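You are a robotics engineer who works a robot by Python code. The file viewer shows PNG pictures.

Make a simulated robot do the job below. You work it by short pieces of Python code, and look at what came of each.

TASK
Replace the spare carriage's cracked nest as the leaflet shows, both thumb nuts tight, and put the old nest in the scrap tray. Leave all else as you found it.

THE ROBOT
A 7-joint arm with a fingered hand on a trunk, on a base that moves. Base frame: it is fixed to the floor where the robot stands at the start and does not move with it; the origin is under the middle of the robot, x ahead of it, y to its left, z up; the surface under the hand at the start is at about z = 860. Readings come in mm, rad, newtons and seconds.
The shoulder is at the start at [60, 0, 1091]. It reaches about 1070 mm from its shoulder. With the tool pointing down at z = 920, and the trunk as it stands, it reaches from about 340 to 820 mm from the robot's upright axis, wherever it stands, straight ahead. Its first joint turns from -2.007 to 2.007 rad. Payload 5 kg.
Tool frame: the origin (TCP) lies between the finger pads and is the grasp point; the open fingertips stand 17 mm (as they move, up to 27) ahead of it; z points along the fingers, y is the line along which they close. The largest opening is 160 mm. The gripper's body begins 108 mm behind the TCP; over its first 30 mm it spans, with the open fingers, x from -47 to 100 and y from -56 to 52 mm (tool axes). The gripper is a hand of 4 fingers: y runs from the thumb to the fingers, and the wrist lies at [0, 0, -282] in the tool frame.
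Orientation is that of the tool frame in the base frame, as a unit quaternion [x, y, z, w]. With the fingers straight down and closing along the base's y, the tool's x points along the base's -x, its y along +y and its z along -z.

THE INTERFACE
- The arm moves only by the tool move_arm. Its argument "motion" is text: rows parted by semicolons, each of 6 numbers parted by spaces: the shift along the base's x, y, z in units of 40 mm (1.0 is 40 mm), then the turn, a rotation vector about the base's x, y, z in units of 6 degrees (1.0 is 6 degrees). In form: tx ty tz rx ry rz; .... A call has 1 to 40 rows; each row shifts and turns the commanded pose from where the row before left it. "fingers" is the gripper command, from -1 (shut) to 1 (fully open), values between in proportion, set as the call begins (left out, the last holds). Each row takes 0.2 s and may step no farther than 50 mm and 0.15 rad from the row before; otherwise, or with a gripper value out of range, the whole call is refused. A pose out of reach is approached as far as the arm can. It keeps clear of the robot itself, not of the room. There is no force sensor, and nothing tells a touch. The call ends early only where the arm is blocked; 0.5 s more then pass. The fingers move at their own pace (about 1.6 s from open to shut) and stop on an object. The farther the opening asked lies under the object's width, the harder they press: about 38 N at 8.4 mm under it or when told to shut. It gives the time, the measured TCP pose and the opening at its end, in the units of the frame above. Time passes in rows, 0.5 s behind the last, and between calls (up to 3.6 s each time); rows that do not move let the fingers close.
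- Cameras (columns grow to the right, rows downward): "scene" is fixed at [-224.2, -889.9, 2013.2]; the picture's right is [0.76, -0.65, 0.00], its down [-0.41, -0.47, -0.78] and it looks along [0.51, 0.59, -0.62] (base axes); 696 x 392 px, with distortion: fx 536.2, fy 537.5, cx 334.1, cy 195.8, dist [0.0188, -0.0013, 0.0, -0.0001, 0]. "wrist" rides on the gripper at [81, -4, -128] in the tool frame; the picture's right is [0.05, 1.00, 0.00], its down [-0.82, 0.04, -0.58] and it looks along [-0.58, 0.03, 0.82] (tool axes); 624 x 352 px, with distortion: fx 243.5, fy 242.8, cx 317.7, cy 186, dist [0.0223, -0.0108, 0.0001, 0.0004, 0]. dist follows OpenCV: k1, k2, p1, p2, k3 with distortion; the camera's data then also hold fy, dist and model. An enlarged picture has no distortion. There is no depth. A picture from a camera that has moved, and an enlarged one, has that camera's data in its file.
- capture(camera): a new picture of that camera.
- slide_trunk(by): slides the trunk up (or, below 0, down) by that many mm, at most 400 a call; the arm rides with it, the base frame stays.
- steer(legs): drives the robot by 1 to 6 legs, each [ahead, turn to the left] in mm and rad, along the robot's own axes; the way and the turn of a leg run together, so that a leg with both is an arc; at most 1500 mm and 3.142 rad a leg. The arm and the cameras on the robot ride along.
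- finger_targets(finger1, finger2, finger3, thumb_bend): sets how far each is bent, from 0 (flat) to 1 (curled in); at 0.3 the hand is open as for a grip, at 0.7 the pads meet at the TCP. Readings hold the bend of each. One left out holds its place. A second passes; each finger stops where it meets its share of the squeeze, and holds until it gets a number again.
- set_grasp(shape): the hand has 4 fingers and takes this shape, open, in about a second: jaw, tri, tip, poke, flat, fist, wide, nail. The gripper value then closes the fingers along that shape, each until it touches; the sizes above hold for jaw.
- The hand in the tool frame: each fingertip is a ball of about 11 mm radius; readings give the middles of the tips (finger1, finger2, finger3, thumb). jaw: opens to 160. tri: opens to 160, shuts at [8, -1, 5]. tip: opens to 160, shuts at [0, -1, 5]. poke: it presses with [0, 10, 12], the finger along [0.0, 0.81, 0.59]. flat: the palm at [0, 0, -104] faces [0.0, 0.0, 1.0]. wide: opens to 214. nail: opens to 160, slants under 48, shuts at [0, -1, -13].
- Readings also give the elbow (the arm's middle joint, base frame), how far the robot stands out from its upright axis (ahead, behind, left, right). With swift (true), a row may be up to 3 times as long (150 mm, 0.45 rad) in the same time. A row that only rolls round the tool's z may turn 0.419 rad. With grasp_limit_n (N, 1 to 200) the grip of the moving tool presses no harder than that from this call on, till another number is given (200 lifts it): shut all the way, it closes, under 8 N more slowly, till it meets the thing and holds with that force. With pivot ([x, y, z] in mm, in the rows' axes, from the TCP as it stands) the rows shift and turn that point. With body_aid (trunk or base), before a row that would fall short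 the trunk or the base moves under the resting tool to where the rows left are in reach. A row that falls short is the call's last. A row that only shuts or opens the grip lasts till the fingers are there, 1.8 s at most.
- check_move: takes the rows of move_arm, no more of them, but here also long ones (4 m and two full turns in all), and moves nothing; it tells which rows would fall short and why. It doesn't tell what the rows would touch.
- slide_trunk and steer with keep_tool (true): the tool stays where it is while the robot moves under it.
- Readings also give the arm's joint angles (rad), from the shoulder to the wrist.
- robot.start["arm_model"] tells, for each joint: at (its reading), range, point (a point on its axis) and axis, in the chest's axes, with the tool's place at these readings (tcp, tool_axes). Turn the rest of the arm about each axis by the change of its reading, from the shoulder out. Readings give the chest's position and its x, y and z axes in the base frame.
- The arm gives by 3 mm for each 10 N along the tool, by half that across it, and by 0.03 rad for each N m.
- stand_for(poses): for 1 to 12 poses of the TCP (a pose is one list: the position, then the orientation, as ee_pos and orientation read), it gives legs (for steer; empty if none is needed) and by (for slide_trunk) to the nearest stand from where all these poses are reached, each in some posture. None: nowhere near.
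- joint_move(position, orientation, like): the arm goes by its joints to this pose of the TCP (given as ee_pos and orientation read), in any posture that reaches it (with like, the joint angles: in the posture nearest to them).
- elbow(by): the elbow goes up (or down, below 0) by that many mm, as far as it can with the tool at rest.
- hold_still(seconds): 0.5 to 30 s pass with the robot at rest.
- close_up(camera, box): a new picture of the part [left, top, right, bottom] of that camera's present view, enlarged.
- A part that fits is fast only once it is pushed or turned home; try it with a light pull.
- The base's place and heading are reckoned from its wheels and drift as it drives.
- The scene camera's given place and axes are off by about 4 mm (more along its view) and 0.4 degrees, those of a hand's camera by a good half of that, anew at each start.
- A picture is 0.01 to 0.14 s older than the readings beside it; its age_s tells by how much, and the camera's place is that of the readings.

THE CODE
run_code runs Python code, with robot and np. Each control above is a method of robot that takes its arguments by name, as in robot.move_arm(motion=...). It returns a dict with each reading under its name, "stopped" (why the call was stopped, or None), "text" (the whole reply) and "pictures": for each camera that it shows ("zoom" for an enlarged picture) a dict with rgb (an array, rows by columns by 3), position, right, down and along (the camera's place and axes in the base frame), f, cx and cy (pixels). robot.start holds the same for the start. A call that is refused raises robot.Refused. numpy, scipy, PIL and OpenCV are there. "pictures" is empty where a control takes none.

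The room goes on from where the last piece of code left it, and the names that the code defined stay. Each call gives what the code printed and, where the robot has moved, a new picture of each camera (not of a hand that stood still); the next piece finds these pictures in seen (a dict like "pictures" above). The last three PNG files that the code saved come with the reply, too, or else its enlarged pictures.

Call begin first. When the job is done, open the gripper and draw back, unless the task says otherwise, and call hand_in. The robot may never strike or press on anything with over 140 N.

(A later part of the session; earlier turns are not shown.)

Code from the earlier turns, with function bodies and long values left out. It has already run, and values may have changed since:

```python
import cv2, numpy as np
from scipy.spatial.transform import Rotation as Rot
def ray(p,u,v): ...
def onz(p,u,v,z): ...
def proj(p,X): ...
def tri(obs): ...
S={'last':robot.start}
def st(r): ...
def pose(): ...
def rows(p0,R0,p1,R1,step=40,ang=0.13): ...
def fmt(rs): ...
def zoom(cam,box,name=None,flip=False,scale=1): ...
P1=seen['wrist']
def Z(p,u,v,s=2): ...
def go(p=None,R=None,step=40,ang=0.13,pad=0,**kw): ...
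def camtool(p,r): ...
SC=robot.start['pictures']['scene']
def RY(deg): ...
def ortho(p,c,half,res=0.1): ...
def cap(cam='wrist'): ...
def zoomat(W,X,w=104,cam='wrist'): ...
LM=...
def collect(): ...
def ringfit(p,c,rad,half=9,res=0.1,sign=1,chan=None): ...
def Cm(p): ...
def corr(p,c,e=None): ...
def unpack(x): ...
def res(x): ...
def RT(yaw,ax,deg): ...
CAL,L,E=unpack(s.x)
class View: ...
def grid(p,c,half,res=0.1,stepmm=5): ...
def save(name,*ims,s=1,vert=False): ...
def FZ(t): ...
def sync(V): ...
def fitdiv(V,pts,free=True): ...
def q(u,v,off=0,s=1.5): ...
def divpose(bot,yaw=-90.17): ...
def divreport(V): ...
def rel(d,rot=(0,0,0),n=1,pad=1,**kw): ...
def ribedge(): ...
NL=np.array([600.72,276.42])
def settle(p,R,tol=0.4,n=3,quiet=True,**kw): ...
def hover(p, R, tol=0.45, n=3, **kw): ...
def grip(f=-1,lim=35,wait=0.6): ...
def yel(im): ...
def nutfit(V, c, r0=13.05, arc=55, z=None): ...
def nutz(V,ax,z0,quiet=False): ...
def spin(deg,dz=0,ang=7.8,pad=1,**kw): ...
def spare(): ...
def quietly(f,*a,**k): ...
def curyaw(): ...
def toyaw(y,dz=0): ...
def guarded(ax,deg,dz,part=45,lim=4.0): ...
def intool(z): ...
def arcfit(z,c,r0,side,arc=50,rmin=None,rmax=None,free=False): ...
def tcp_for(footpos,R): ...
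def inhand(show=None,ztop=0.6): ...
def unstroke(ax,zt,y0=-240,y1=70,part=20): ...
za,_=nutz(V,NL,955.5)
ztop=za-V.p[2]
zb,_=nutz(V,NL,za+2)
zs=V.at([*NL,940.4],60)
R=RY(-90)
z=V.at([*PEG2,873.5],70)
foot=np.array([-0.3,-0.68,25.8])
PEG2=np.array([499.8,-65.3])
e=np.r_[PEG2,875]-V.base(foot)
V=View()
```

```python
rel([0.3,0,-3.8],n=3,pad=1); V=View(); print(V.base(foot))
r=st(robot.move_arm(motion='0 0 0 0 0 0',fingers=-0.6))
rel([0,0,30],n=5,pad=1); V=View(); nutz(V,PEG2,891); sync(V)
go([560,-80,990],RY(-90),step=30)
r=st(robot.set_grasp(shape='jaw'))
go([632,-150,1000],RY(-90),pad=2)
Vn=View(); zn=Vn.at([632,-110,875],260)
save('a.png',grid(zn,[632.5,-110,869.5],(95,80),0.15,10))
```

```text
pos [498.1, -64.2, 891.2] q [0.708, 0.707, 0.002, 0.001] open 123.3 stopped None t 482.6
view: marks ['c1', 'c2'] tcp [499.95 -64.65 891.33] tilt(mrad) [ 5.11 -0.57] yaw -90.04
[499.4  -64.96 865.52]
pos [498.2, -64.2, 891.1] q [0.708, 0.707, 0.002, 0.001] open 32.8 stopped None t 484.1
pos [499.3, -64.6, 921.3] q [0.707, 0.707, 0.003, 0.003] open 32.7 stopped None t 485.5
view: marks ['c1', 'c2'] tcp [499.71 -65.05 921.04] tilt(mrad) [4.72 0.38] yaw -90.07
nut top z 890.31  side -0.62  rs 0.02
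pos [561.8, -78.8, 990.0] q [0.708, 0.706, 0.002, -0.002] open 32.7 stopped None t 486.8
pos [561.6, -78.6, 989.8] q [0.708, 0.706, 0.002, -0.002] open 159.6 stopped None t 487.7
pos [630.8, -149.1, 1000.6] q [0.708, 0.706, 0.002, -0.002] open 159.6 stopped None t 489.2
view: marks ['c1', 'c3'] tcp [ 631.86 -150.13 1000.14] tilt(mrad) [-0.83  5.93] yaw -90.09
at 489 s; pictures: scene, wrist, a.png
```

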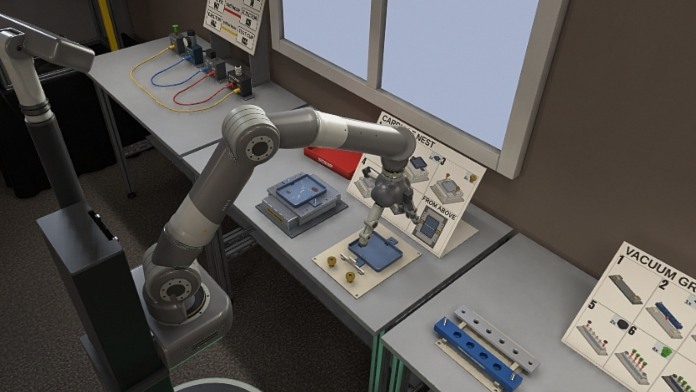

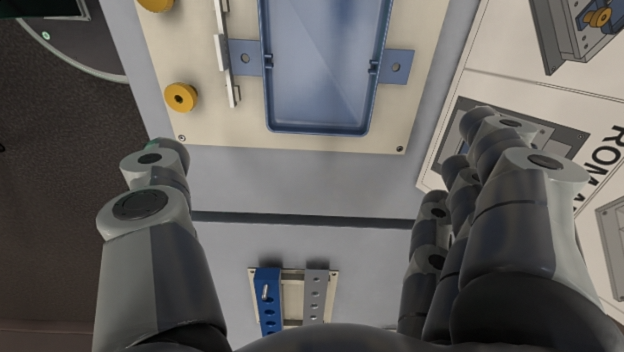

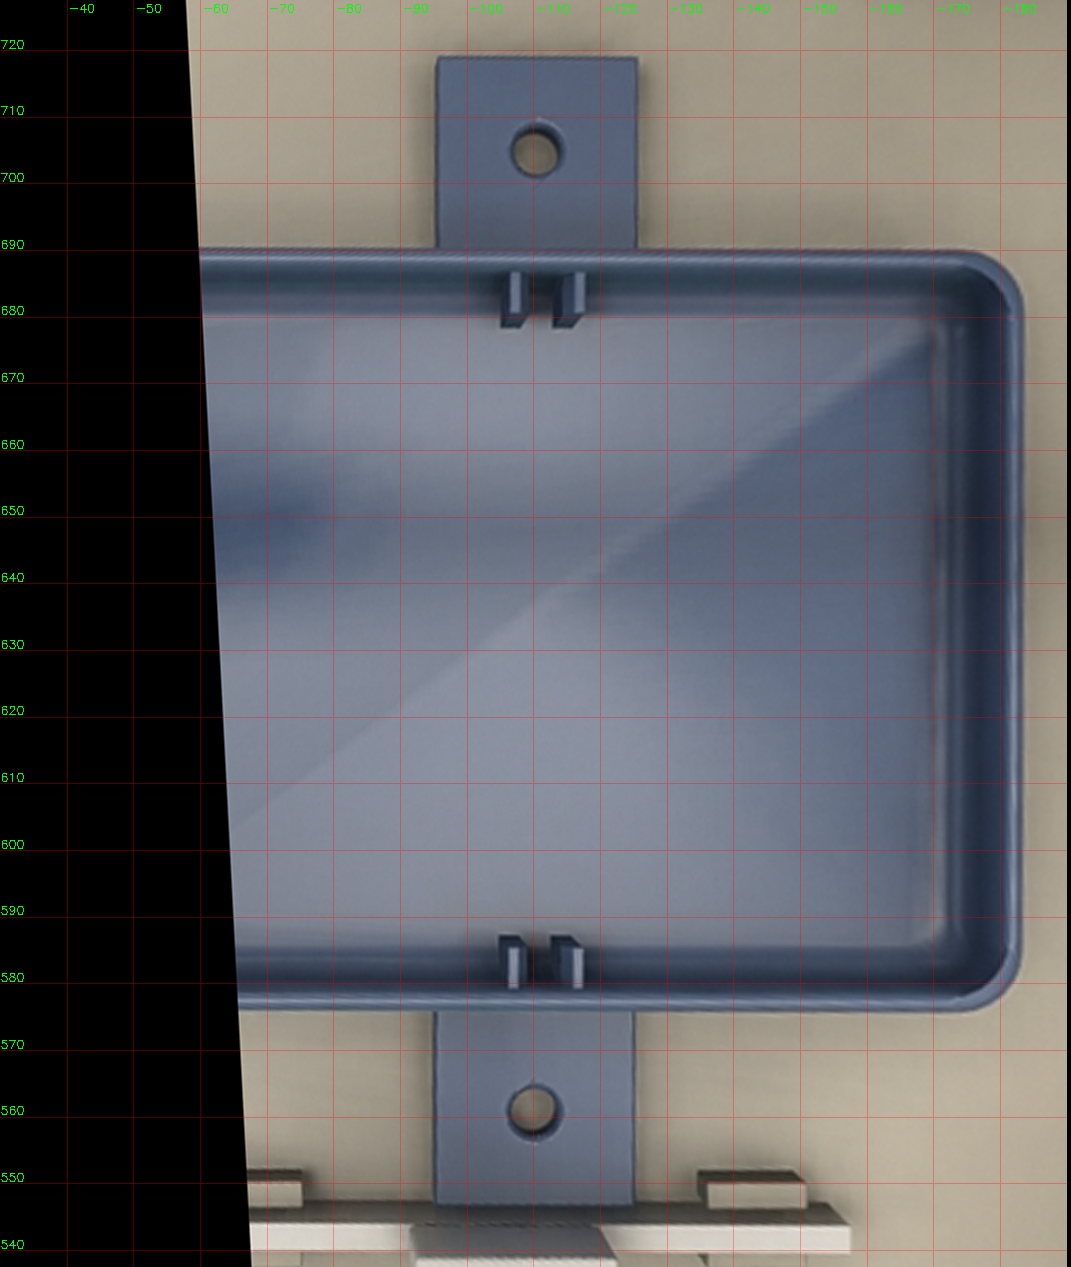

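```python
sync(Vn)
go([600,0,1060],RY(-60))
go([600,200,1060],RY(-90),pad=2)
Vo=View(); zo=Vo.at([600,204,930],290)
save('a.png',grid(zo,[600.5,204.4,921.3],(110,100),0.2,10))
go([660,340,1120],RY(0),pad=2)
Vt=View()
save('b.png',grid(Vt.W,[850,350,895],(250,260),0.5,50))
print('table edge',onz(P1,450,14,860),onz(P1,250,3,860))
```

```text
pos [600.0, 0.6, 1060.8] q [0.499, 0.867, -0.001, 0.003] open 159.6 stopped None t 490.7
pos [599.4, 200.7, 1061.1] q [0.708, 0.706, -0.001, 0.003] open 159.6 stopped None t 492.6
view: marks ['R1', 'R2', 'R3', 'R4', 'L3', 'L4'] tcp [ 600.19  200.39 1060.69] tilt(mrad) [ 3.96 -2.72] yaw -90.09
pos [659.6, 340.5, 1120.5] q [-0.001, 1.0, 0.0, 0.001] open 159.6 stopped None t 495.6
view: marks ['L3', 'L4'] tcp [ 660.08  340.13 1120.16] tilt(mrad) [-0.54  0.3 ] yaw 0.17
table edge [420.2  233.02 860.  ] [421.93 -89.44 860.  ]
at 496 s; pictures: scene, wrist, a.png, b.png
```

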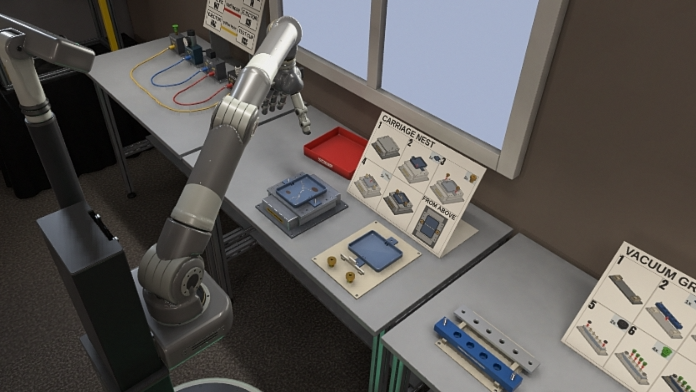

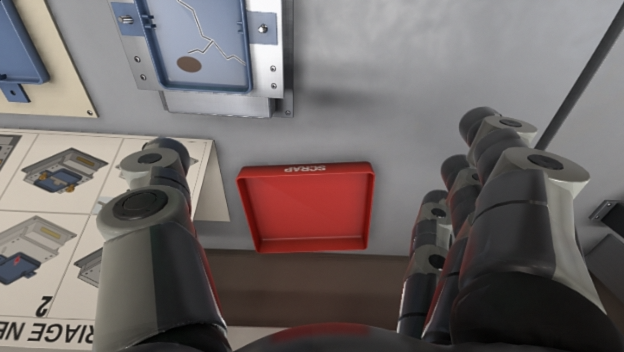

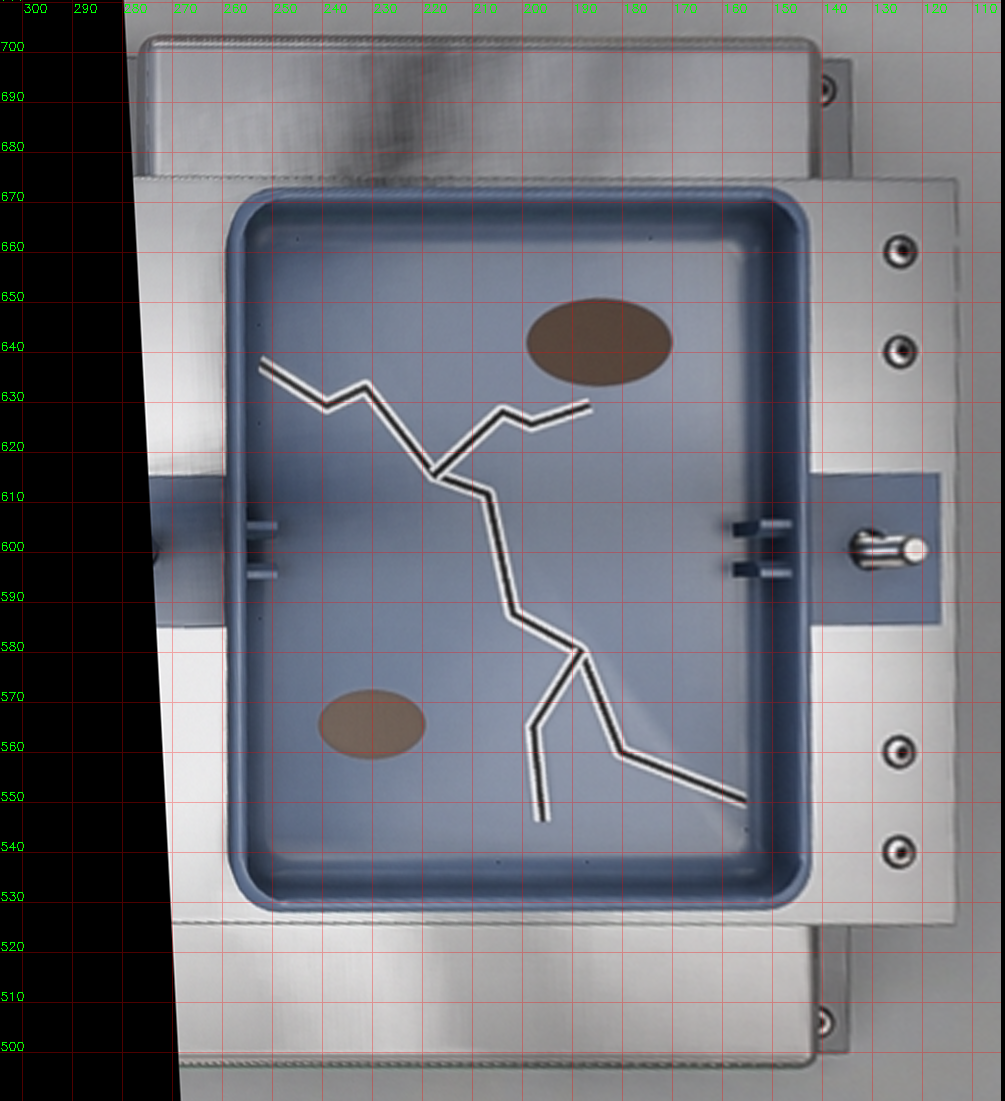

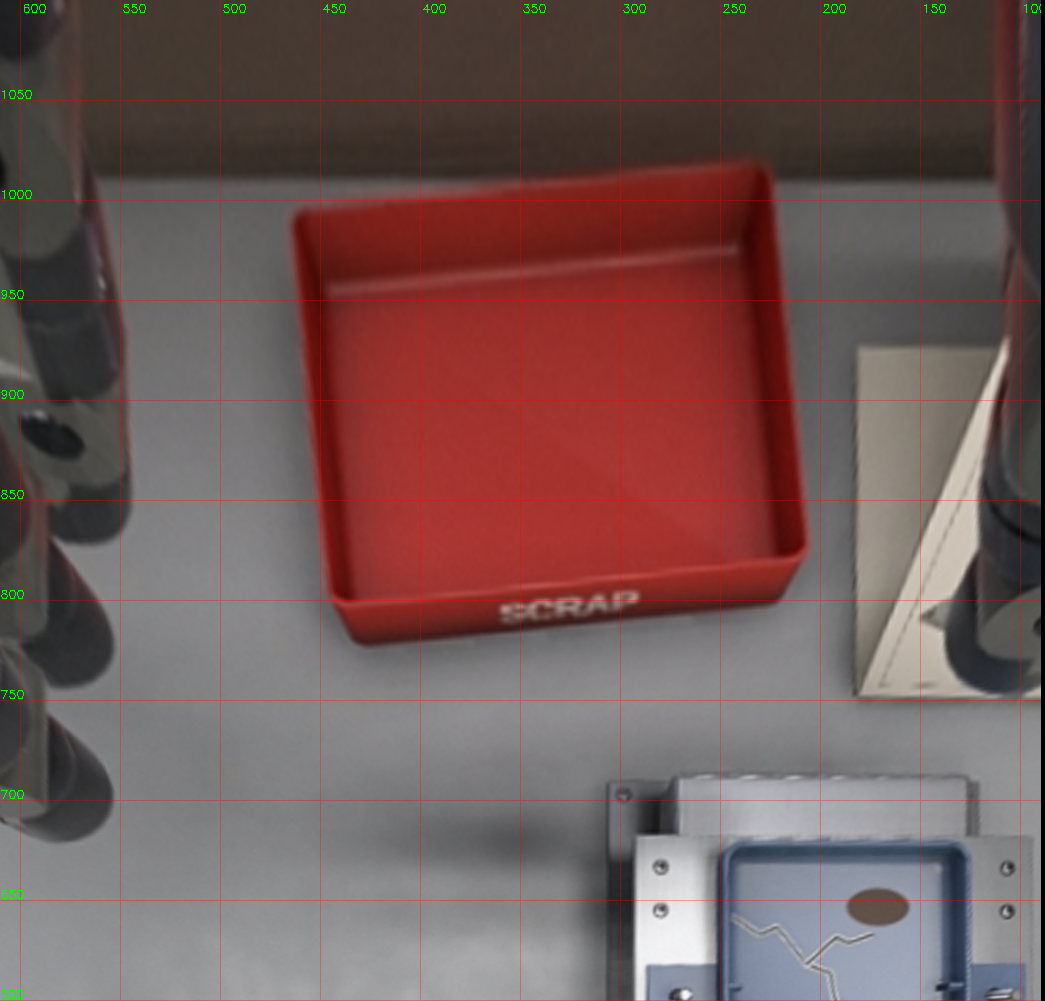

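```python
q5=list(RY(5.5).as_quat())
r=robot.stand_for(poses=[[905,335,885]+q5,[905,335,960]+q5]); print(r['text'])
qt=list((Rot.from_euler('y',-8,degrees=True)*RY(5.5)).as_quat())
r=robot.stand_for(poses=[[905,335,890]+qt,[905,335,960]+qt]); print(r['text'])
save('a.png',zoom('scene',[100,160,400,392]),s=2)
print(S['last']['stands out'])
```

```text
legs: [[0.0, 0.244], [309.2, 0.0], [0.0, -0.244]]
by: 0.0
legs: [[0.0, 0.588], [270.4, 0.0], [0.0, -0.588]]
by: 0.0
[716.0, 302.0, 444.0, 345.0]
at 496 s; pictures: scene, wrist, a.png
```

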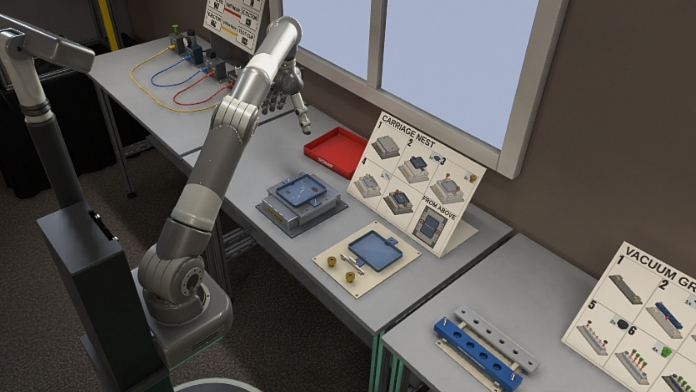

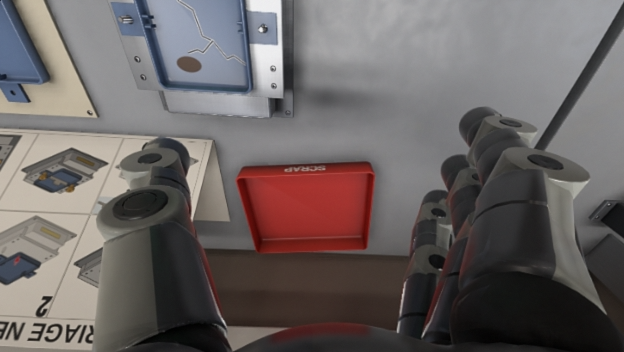

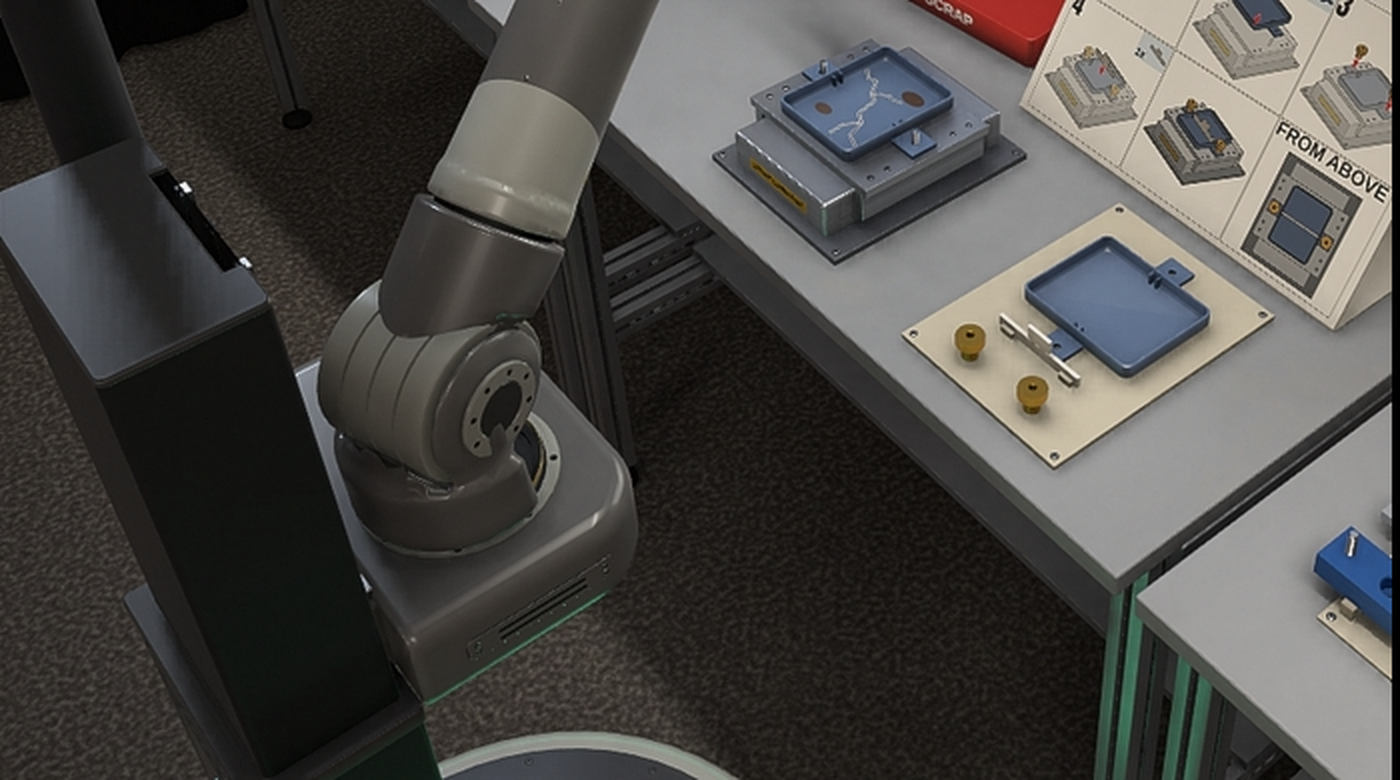

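```python
print('chest corner',[onz(SC,100+ (625-0)/2*0.0+ (625/1392*412)-56,160+470/780*232,z) for z in (930,960)])
CC=np.array([600.6,204.45])
sync(Vt)
go([*CC,1050],RY(-90.15))
V=hover([*CC,965],RY(-90.15),tol=0.5)
print(S['last']['fingertips'])
rel([0,0,941-V.p[2]],n=5,pad=1)
V=View()
save('b.png',zoom('scene',[255,160,355,230]),s=2)
```

```text
chest corner [array([175.98,  -9.45, 930.  ]), array([164.9 , -33.84, 960.  ])]
pos [599.4, 206.6, 1049.6] q [0.709, 0.705, -0.001, 0.003] open 159.6 stopped None t 498.7
pos [599.8, 205.7, 965.6] q [0.709, 0.705, -0.002, 0.003] open 159.6 stopped None t 499.8
pos [599.4, 205.2, 965.3] q [0.709, 0.705, -0.001, 0.003] open 159.6 stopped None t 500.5
hover [600.47 204.43 965.25] err [-0.13 -0.02  0.25] tilt [ 0.75 -2.6 ]
[[30.2, 90.2, 6.0], [0.0, 90.5, 6.3], [-30.8, 88.4, 9.8], [-0.5, -93.3, 3.8]]
pos [599.7, 206.6, 940.8] q [0.709, 0.705, -0.001, -0.003] open 159.6 stopped None t 501.8
view: marks ['R1', 'R2', 'R3', 'R4', 'L3', 'L4', 'c2'] tcp [600.71 205.32 939.86] tilt(mrad) [-5.72  1.7 ] yaw -90.26
at 502 s; pictures: scene, wrist, b.png
```

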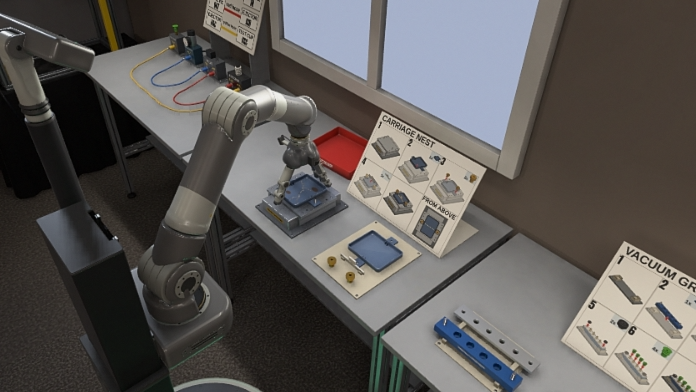

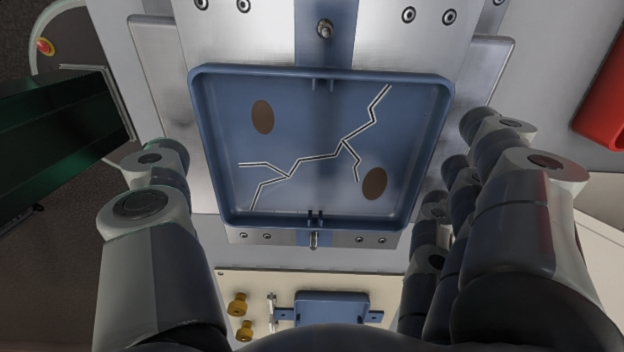

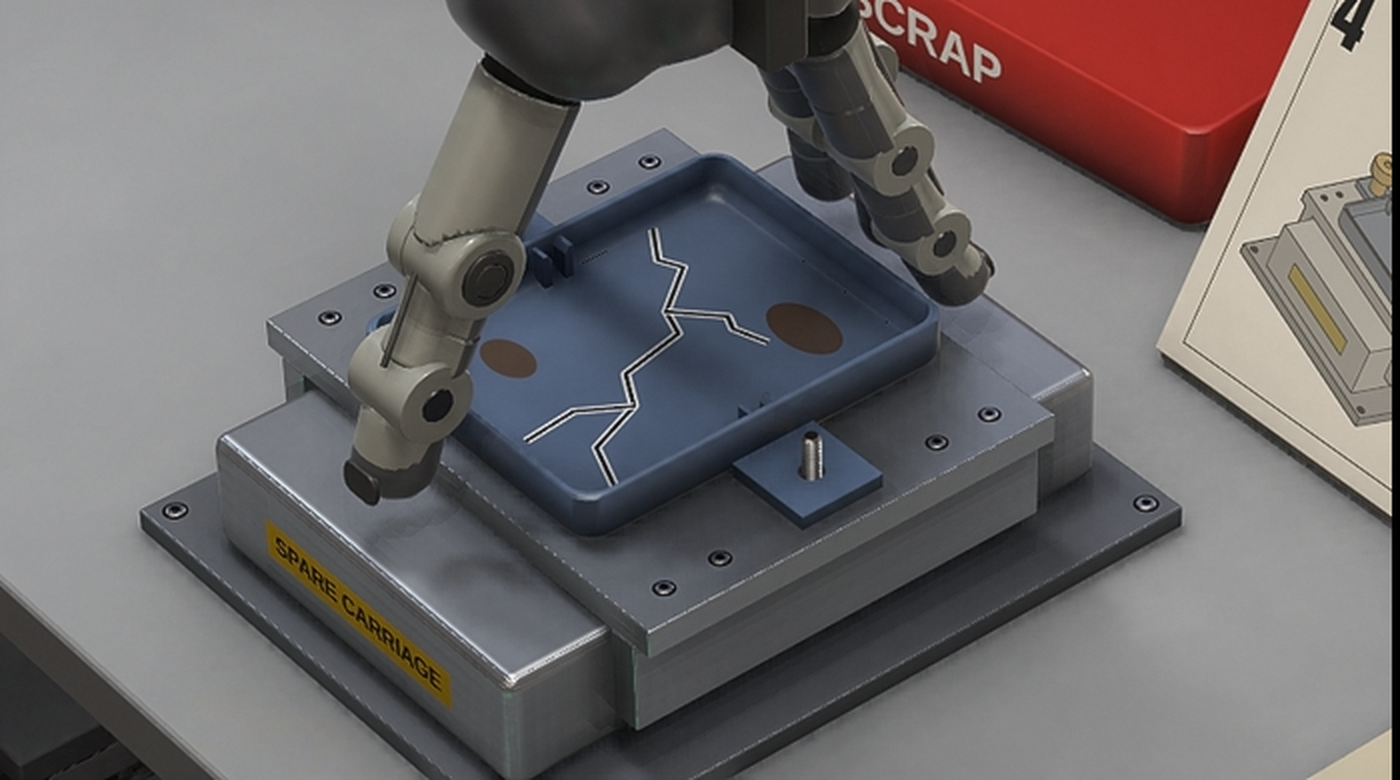

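```python
rel([0,-0.8,-0.8],pad=1)
grip(lim=18,wait=0.8)
V=View(); W0=V.W
rel([0,0,5],n=4,pad=1); print(S['last']['fingertips'])
V=View()
save('b.png',zoom('scene',[255,160,355,230]),s=2)
save('a.png',W0,V.W,s=1.4)
```

```text
pos [598.6, 204.7, 938.7] q [0.709, 0.705, -0.001, -0.003] open 159.6 stopped None t 502.4
pos [599.9, 205.7, 939.1] q [0.71, 0.704, -0.001, -0.002] open 130.9 stopped None t 505.3
  tips [[30.1, 74.9, 6.4], [-0.5, 76.1, 5.8], [-30.2, 76.5, 5.7], [0.0, -78.4, 5.0]]
view: marks ['R1', 'R2', 'R3', 'R4', 'L3', 'L4', 'c2'] tcp [600.61 204.57 939.13] tilt(mrad) [-3.75  1.51] yaw -90.30
pos [599.9, 204.0, 943.5] q [0.71, 0.704, -0.001, -0.002] open 130.8 stopped None t 506.4
[[30.1, 74.9, 6.4], [0.4, 74.3, 6.0], [-30.2, 76.5, 5.7], [0.0, -78.4, 5.0]]
view: marks ['R1', 'R2', 'R3', 'R4', 'L3', 'L4'] tcp [600.73 204.37 943.35] tilt(mrad) [-4.7   2.78] yaw -90.28
at 506 s; pictures: scene, wrist, b.png, a.png
```

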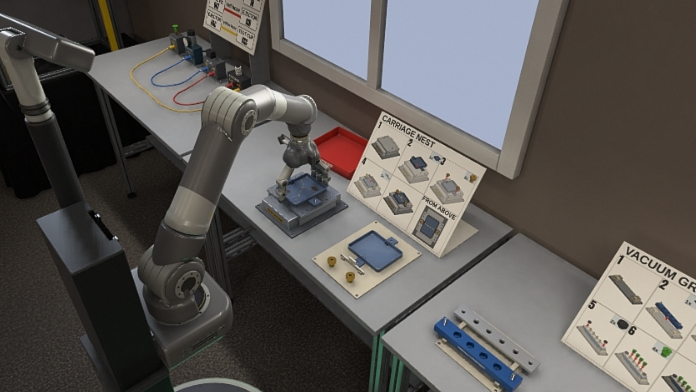

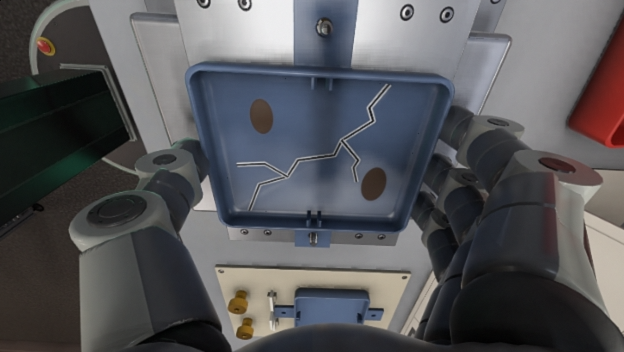

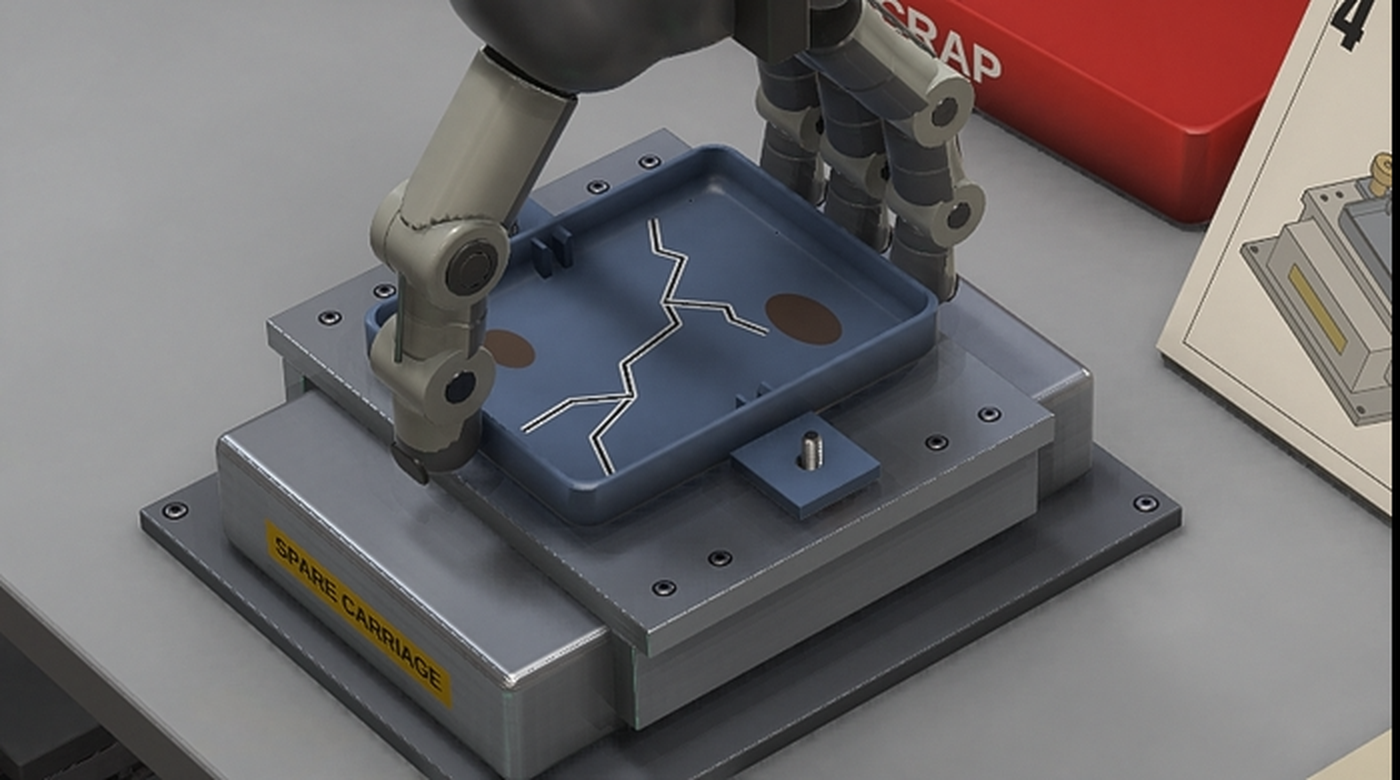

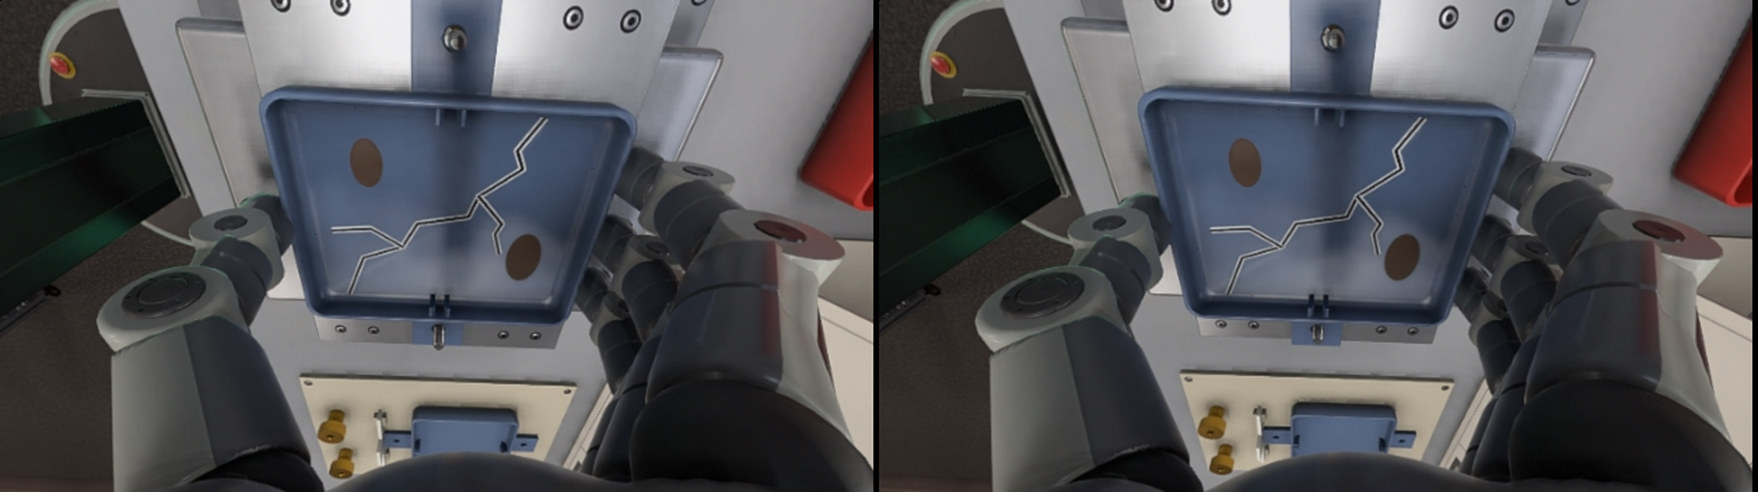

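```python
rel([0,0,20],n=7,pad=0)
rel([0,0,70],n=4,pad=1)
V=View(); sync(V)
go([590,180,1035],RY(-14.8),ang=0.1,pad=1)
print(S['last']['fingertips'],S['last']['stands out'])
save('b.png',zoom('scene',[245,130,365,240]),s=2)
```

```text
pos [600.8, 203.9, 964.9] q [0.709, 0.706, -0.001, -0.002] open 130.8 stopped None t 508.2
pos [599.7, 204.7, 1034.7] q [0.709, 0.706, -0.001, -0.002] open 130.8 stopped None t 509.5
view: marks ['L2', 'L3', 'L4'] tcp [ 600.48  204.46 1034.54] tilt(mrad) [-4.78  2.58] yaw -90.27
pos [589.0, 180.4, 1034.9] q [0.13, 0.992, 0.0, 0.0] open 130.8 stopped None t 512.9
[[30.1, 74.9, 6.4], [0.4, 74.3, 6.0], [-30.2, 76.5, 5.7], [-1.3, -78.9, 5.0]] [655.0, 302.0, 345.0, 345.0]
at 513 s; pictures: scene, wrist, b.png
```

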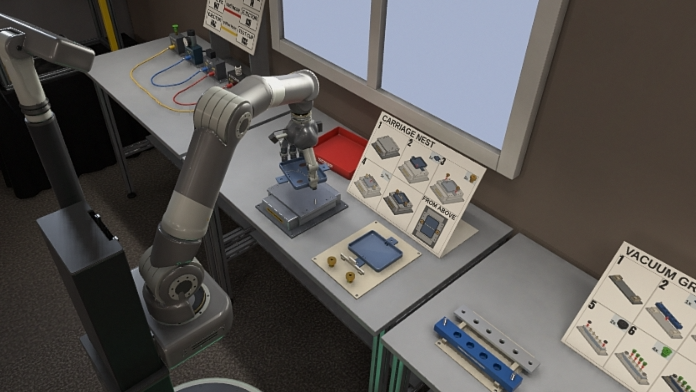

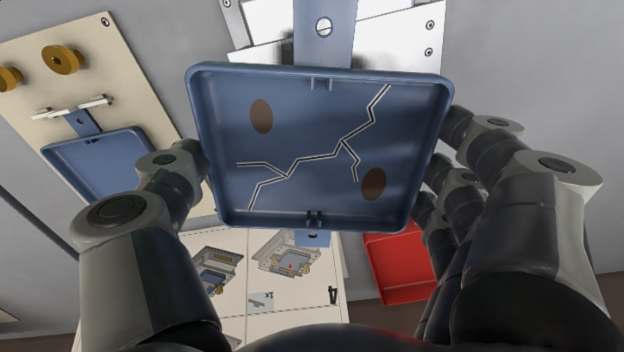

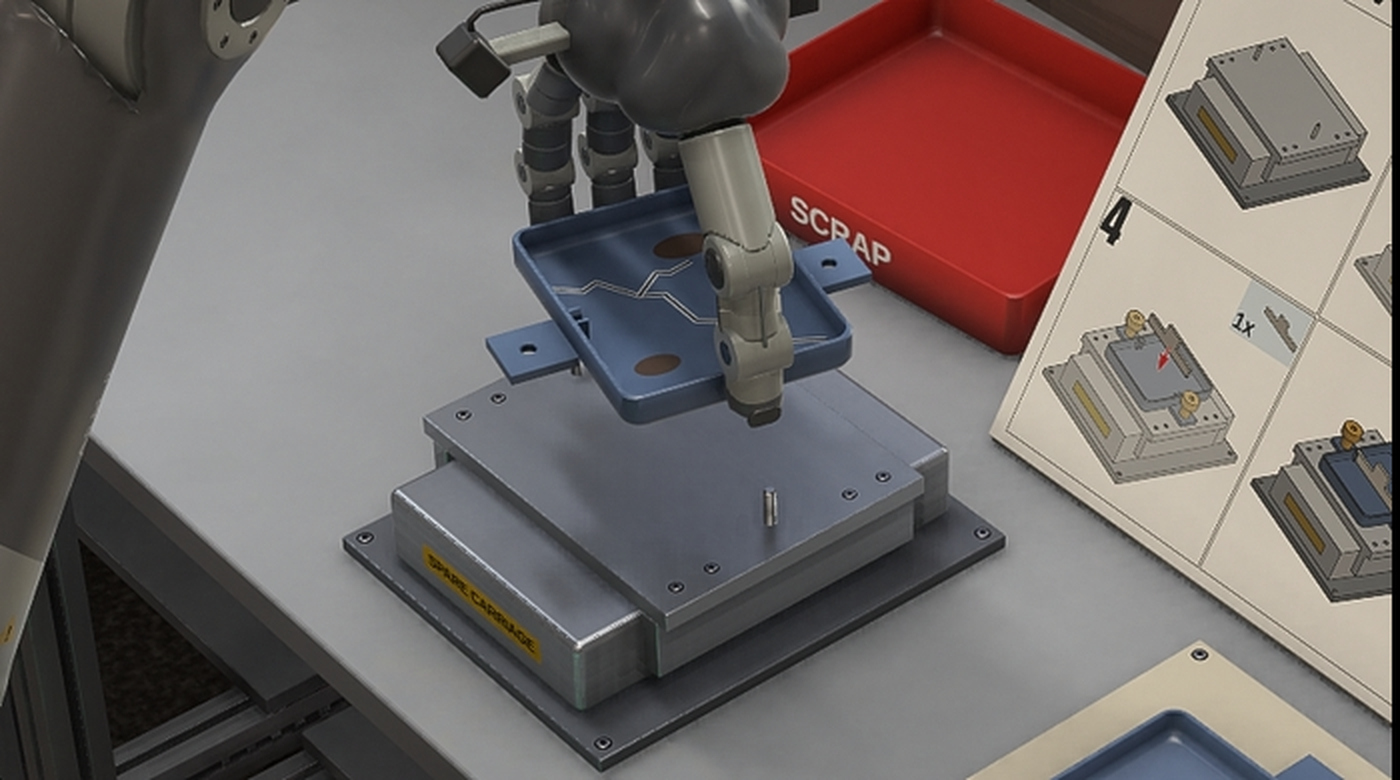

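```python
r=st(robot.steer(legs=[[0,0.354],[180,0]])); print(r['text'])
```

```text
pos [659.9, 434.8, 1032.5] q [-0.044, 0.999, 0.001, 0.002] open 130.7 stopped None t 515.8
time_s: 515.8
ee_pos: [659.9, 434.8, 1032.5]
orientation: [-0.044, 0.999, 0.001, 0.002]
opening: 130.7
shape: jaw
bend: [0.38, 0.38, 0.38, 0.37]
fingertips: [[30.1, 74.9, 6.4], [0.4, 74.3, 6.0], [-30.2, 76.5, 5.7], [-1.3, -78.9, 5.0]]
joint angles: [0.051, 0.422, 0.496, 1.593, -0.607, 1.393, -1.215]
elbow: [401.1, 160.6, 1431.2]
trunk travel left (down, up): [-701.0, 289.0]
robot x, y, heading: [164.9, 62.3, 0.35]
stands out: [655.0, 302.0, 345.0, 345.0]
chest position: [168.0, 61.0, 1092.2]
chest axes: [[0.9391, 0.3436, -0.0006], [-0.3436, 0.9391, -0.0002], [0.0005, 0.0003, 1.0]]
at 516 s; pictures: scene, wrist
```

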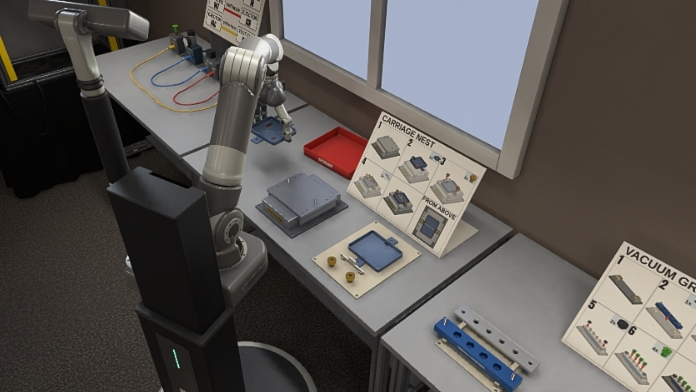

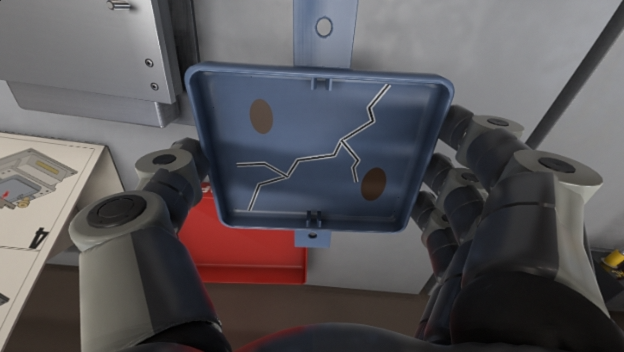

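```python
W=corr(cap(),CAL)
for k in ['L3','L4']:
    z=corr(zoomat(W,LM[k]),CAL); X,sc,im,rad=ringfit(z,LM[k],3.45,half=14); print(k,X-LM[k],sc)
S['cmd']=pose()
p0,Rc=S['cmd']
rs=rows(p0,Rc,[906,335,950],RY(5.5),step=1000,ang=1)+[[0,0,-68/40,0,0,0]]
print(robot.check_move(motion=fmt(rs))['text'])
```

```text
L3 [ 0.02 -2.39  0.  ] 1.0000000000000004
L4 [ 0.05 -2.52  0.  ] 1.0000000000000004
every row is in reach
fingertips at the last pose, as now bent (base frame): [[867.0, 406.0, 878.0], [897.0, 409.0, 878.0], [927.0, 413.0, 878.0], [912.0, 255.0, 879.0]]
at 516 s; pictures: scene, wrist, 1771_zoom.png, 1772_zoom.png
```

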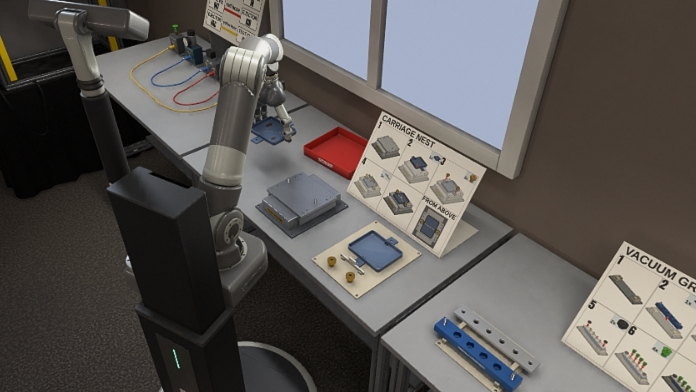

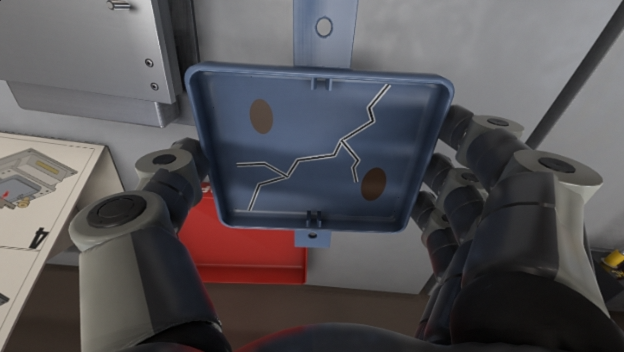

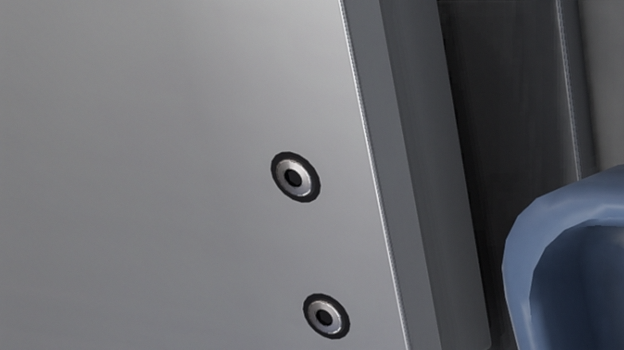

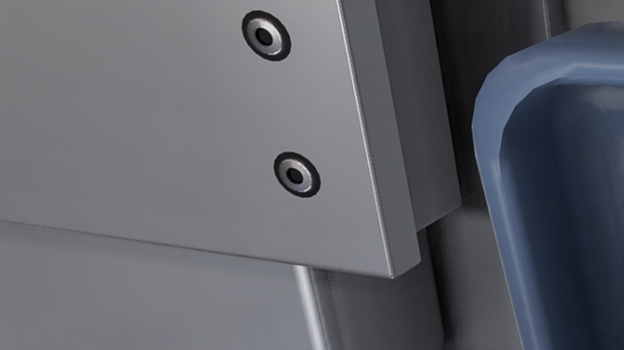

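```python
go([800,350,1000],RY(5.5),step=25)
go([906,332,990],step=20)
go([906,332,930],step=15,pad=2)
W=corr(cap(),CAL)
save('a.png',grid(W,[906,332,895],(140,150),0.3,20))
save('b.png',zoom('scene',[290,105,390,185]),s=2)
```

```text
pos [797.2, 346.7, 1001.1] q [-0.049, 0.999, 0.001, -0.003] open 130.5 stopped None t 517.6
pos [903.4, 330.8, 991.9] q [-0.049, 0.999, 0.001, -0.003] open 130.0 stopped None t 519.3
pos [904.9, 330.6, 932.1] q [-0.049, 0.999, 0.001, -0.002] open 130.0 stopped None t 520.5
at 521 s; pictures: scene, wrist, a.png, b.png
```

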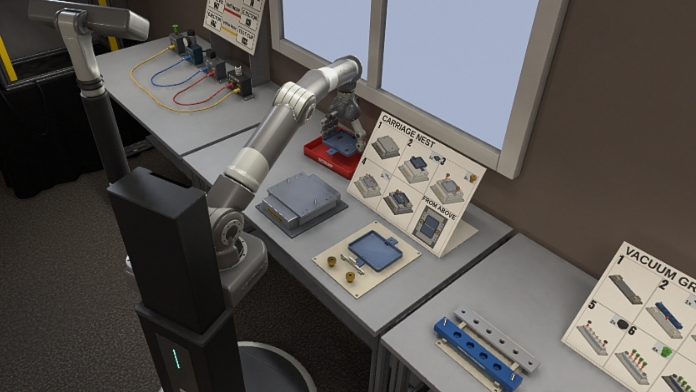

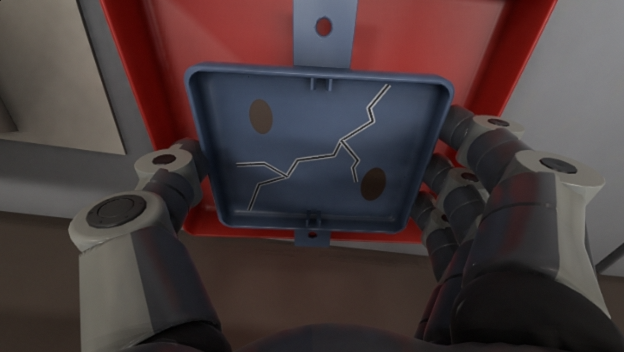

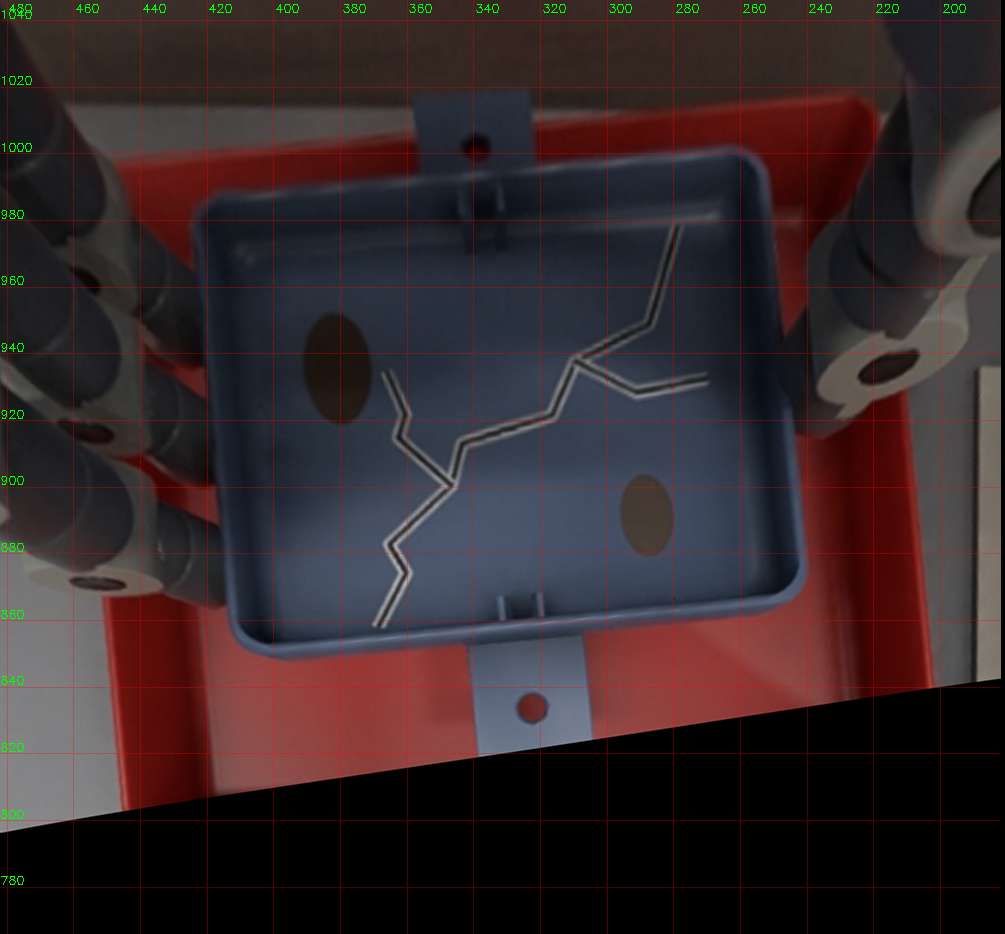

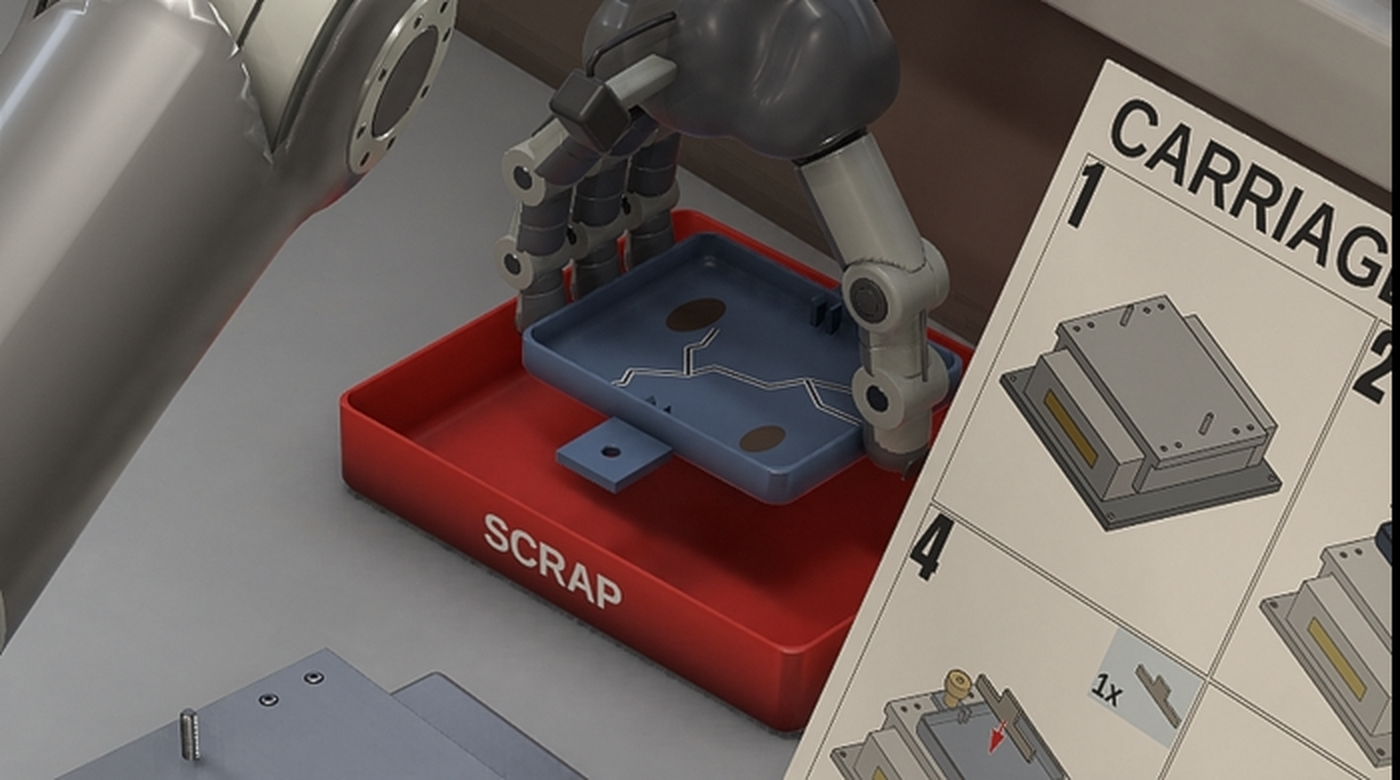

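```python
rel([2,0.5,-30],n=5,pad=1)
W1=cap()
rel([0,0,-14],n=4,pad=1); W2=cap(); print(W2['position'][2]-W1['position'][2])
rel([0,0,-4],n=2,pad=1); W3=cap(); print(W3['position'][2]-W2['position'][2])
save('b.png',zoom('scene',[290,105,390,185]),s=2)
```

```text
pos [906.4, 331.5, 901.7] q [-0.049, 0.999, 0.0, -0.003] open 130.0 stopped None t 521.9
pos [906.5, 332.1, 888.9] q [-0.049, 0.999, 0.001, -0.002] open 130.0 stopped None t 522.9
-13.799999999999955
pos [906.7, 332.9, 883.7] q [-0.049, 0.999, 0.001, -0.002] open 130.0 stopped None t 523.6
-3.8999999999999773
at 524 s; pictures: scene, wrist, b.png
```

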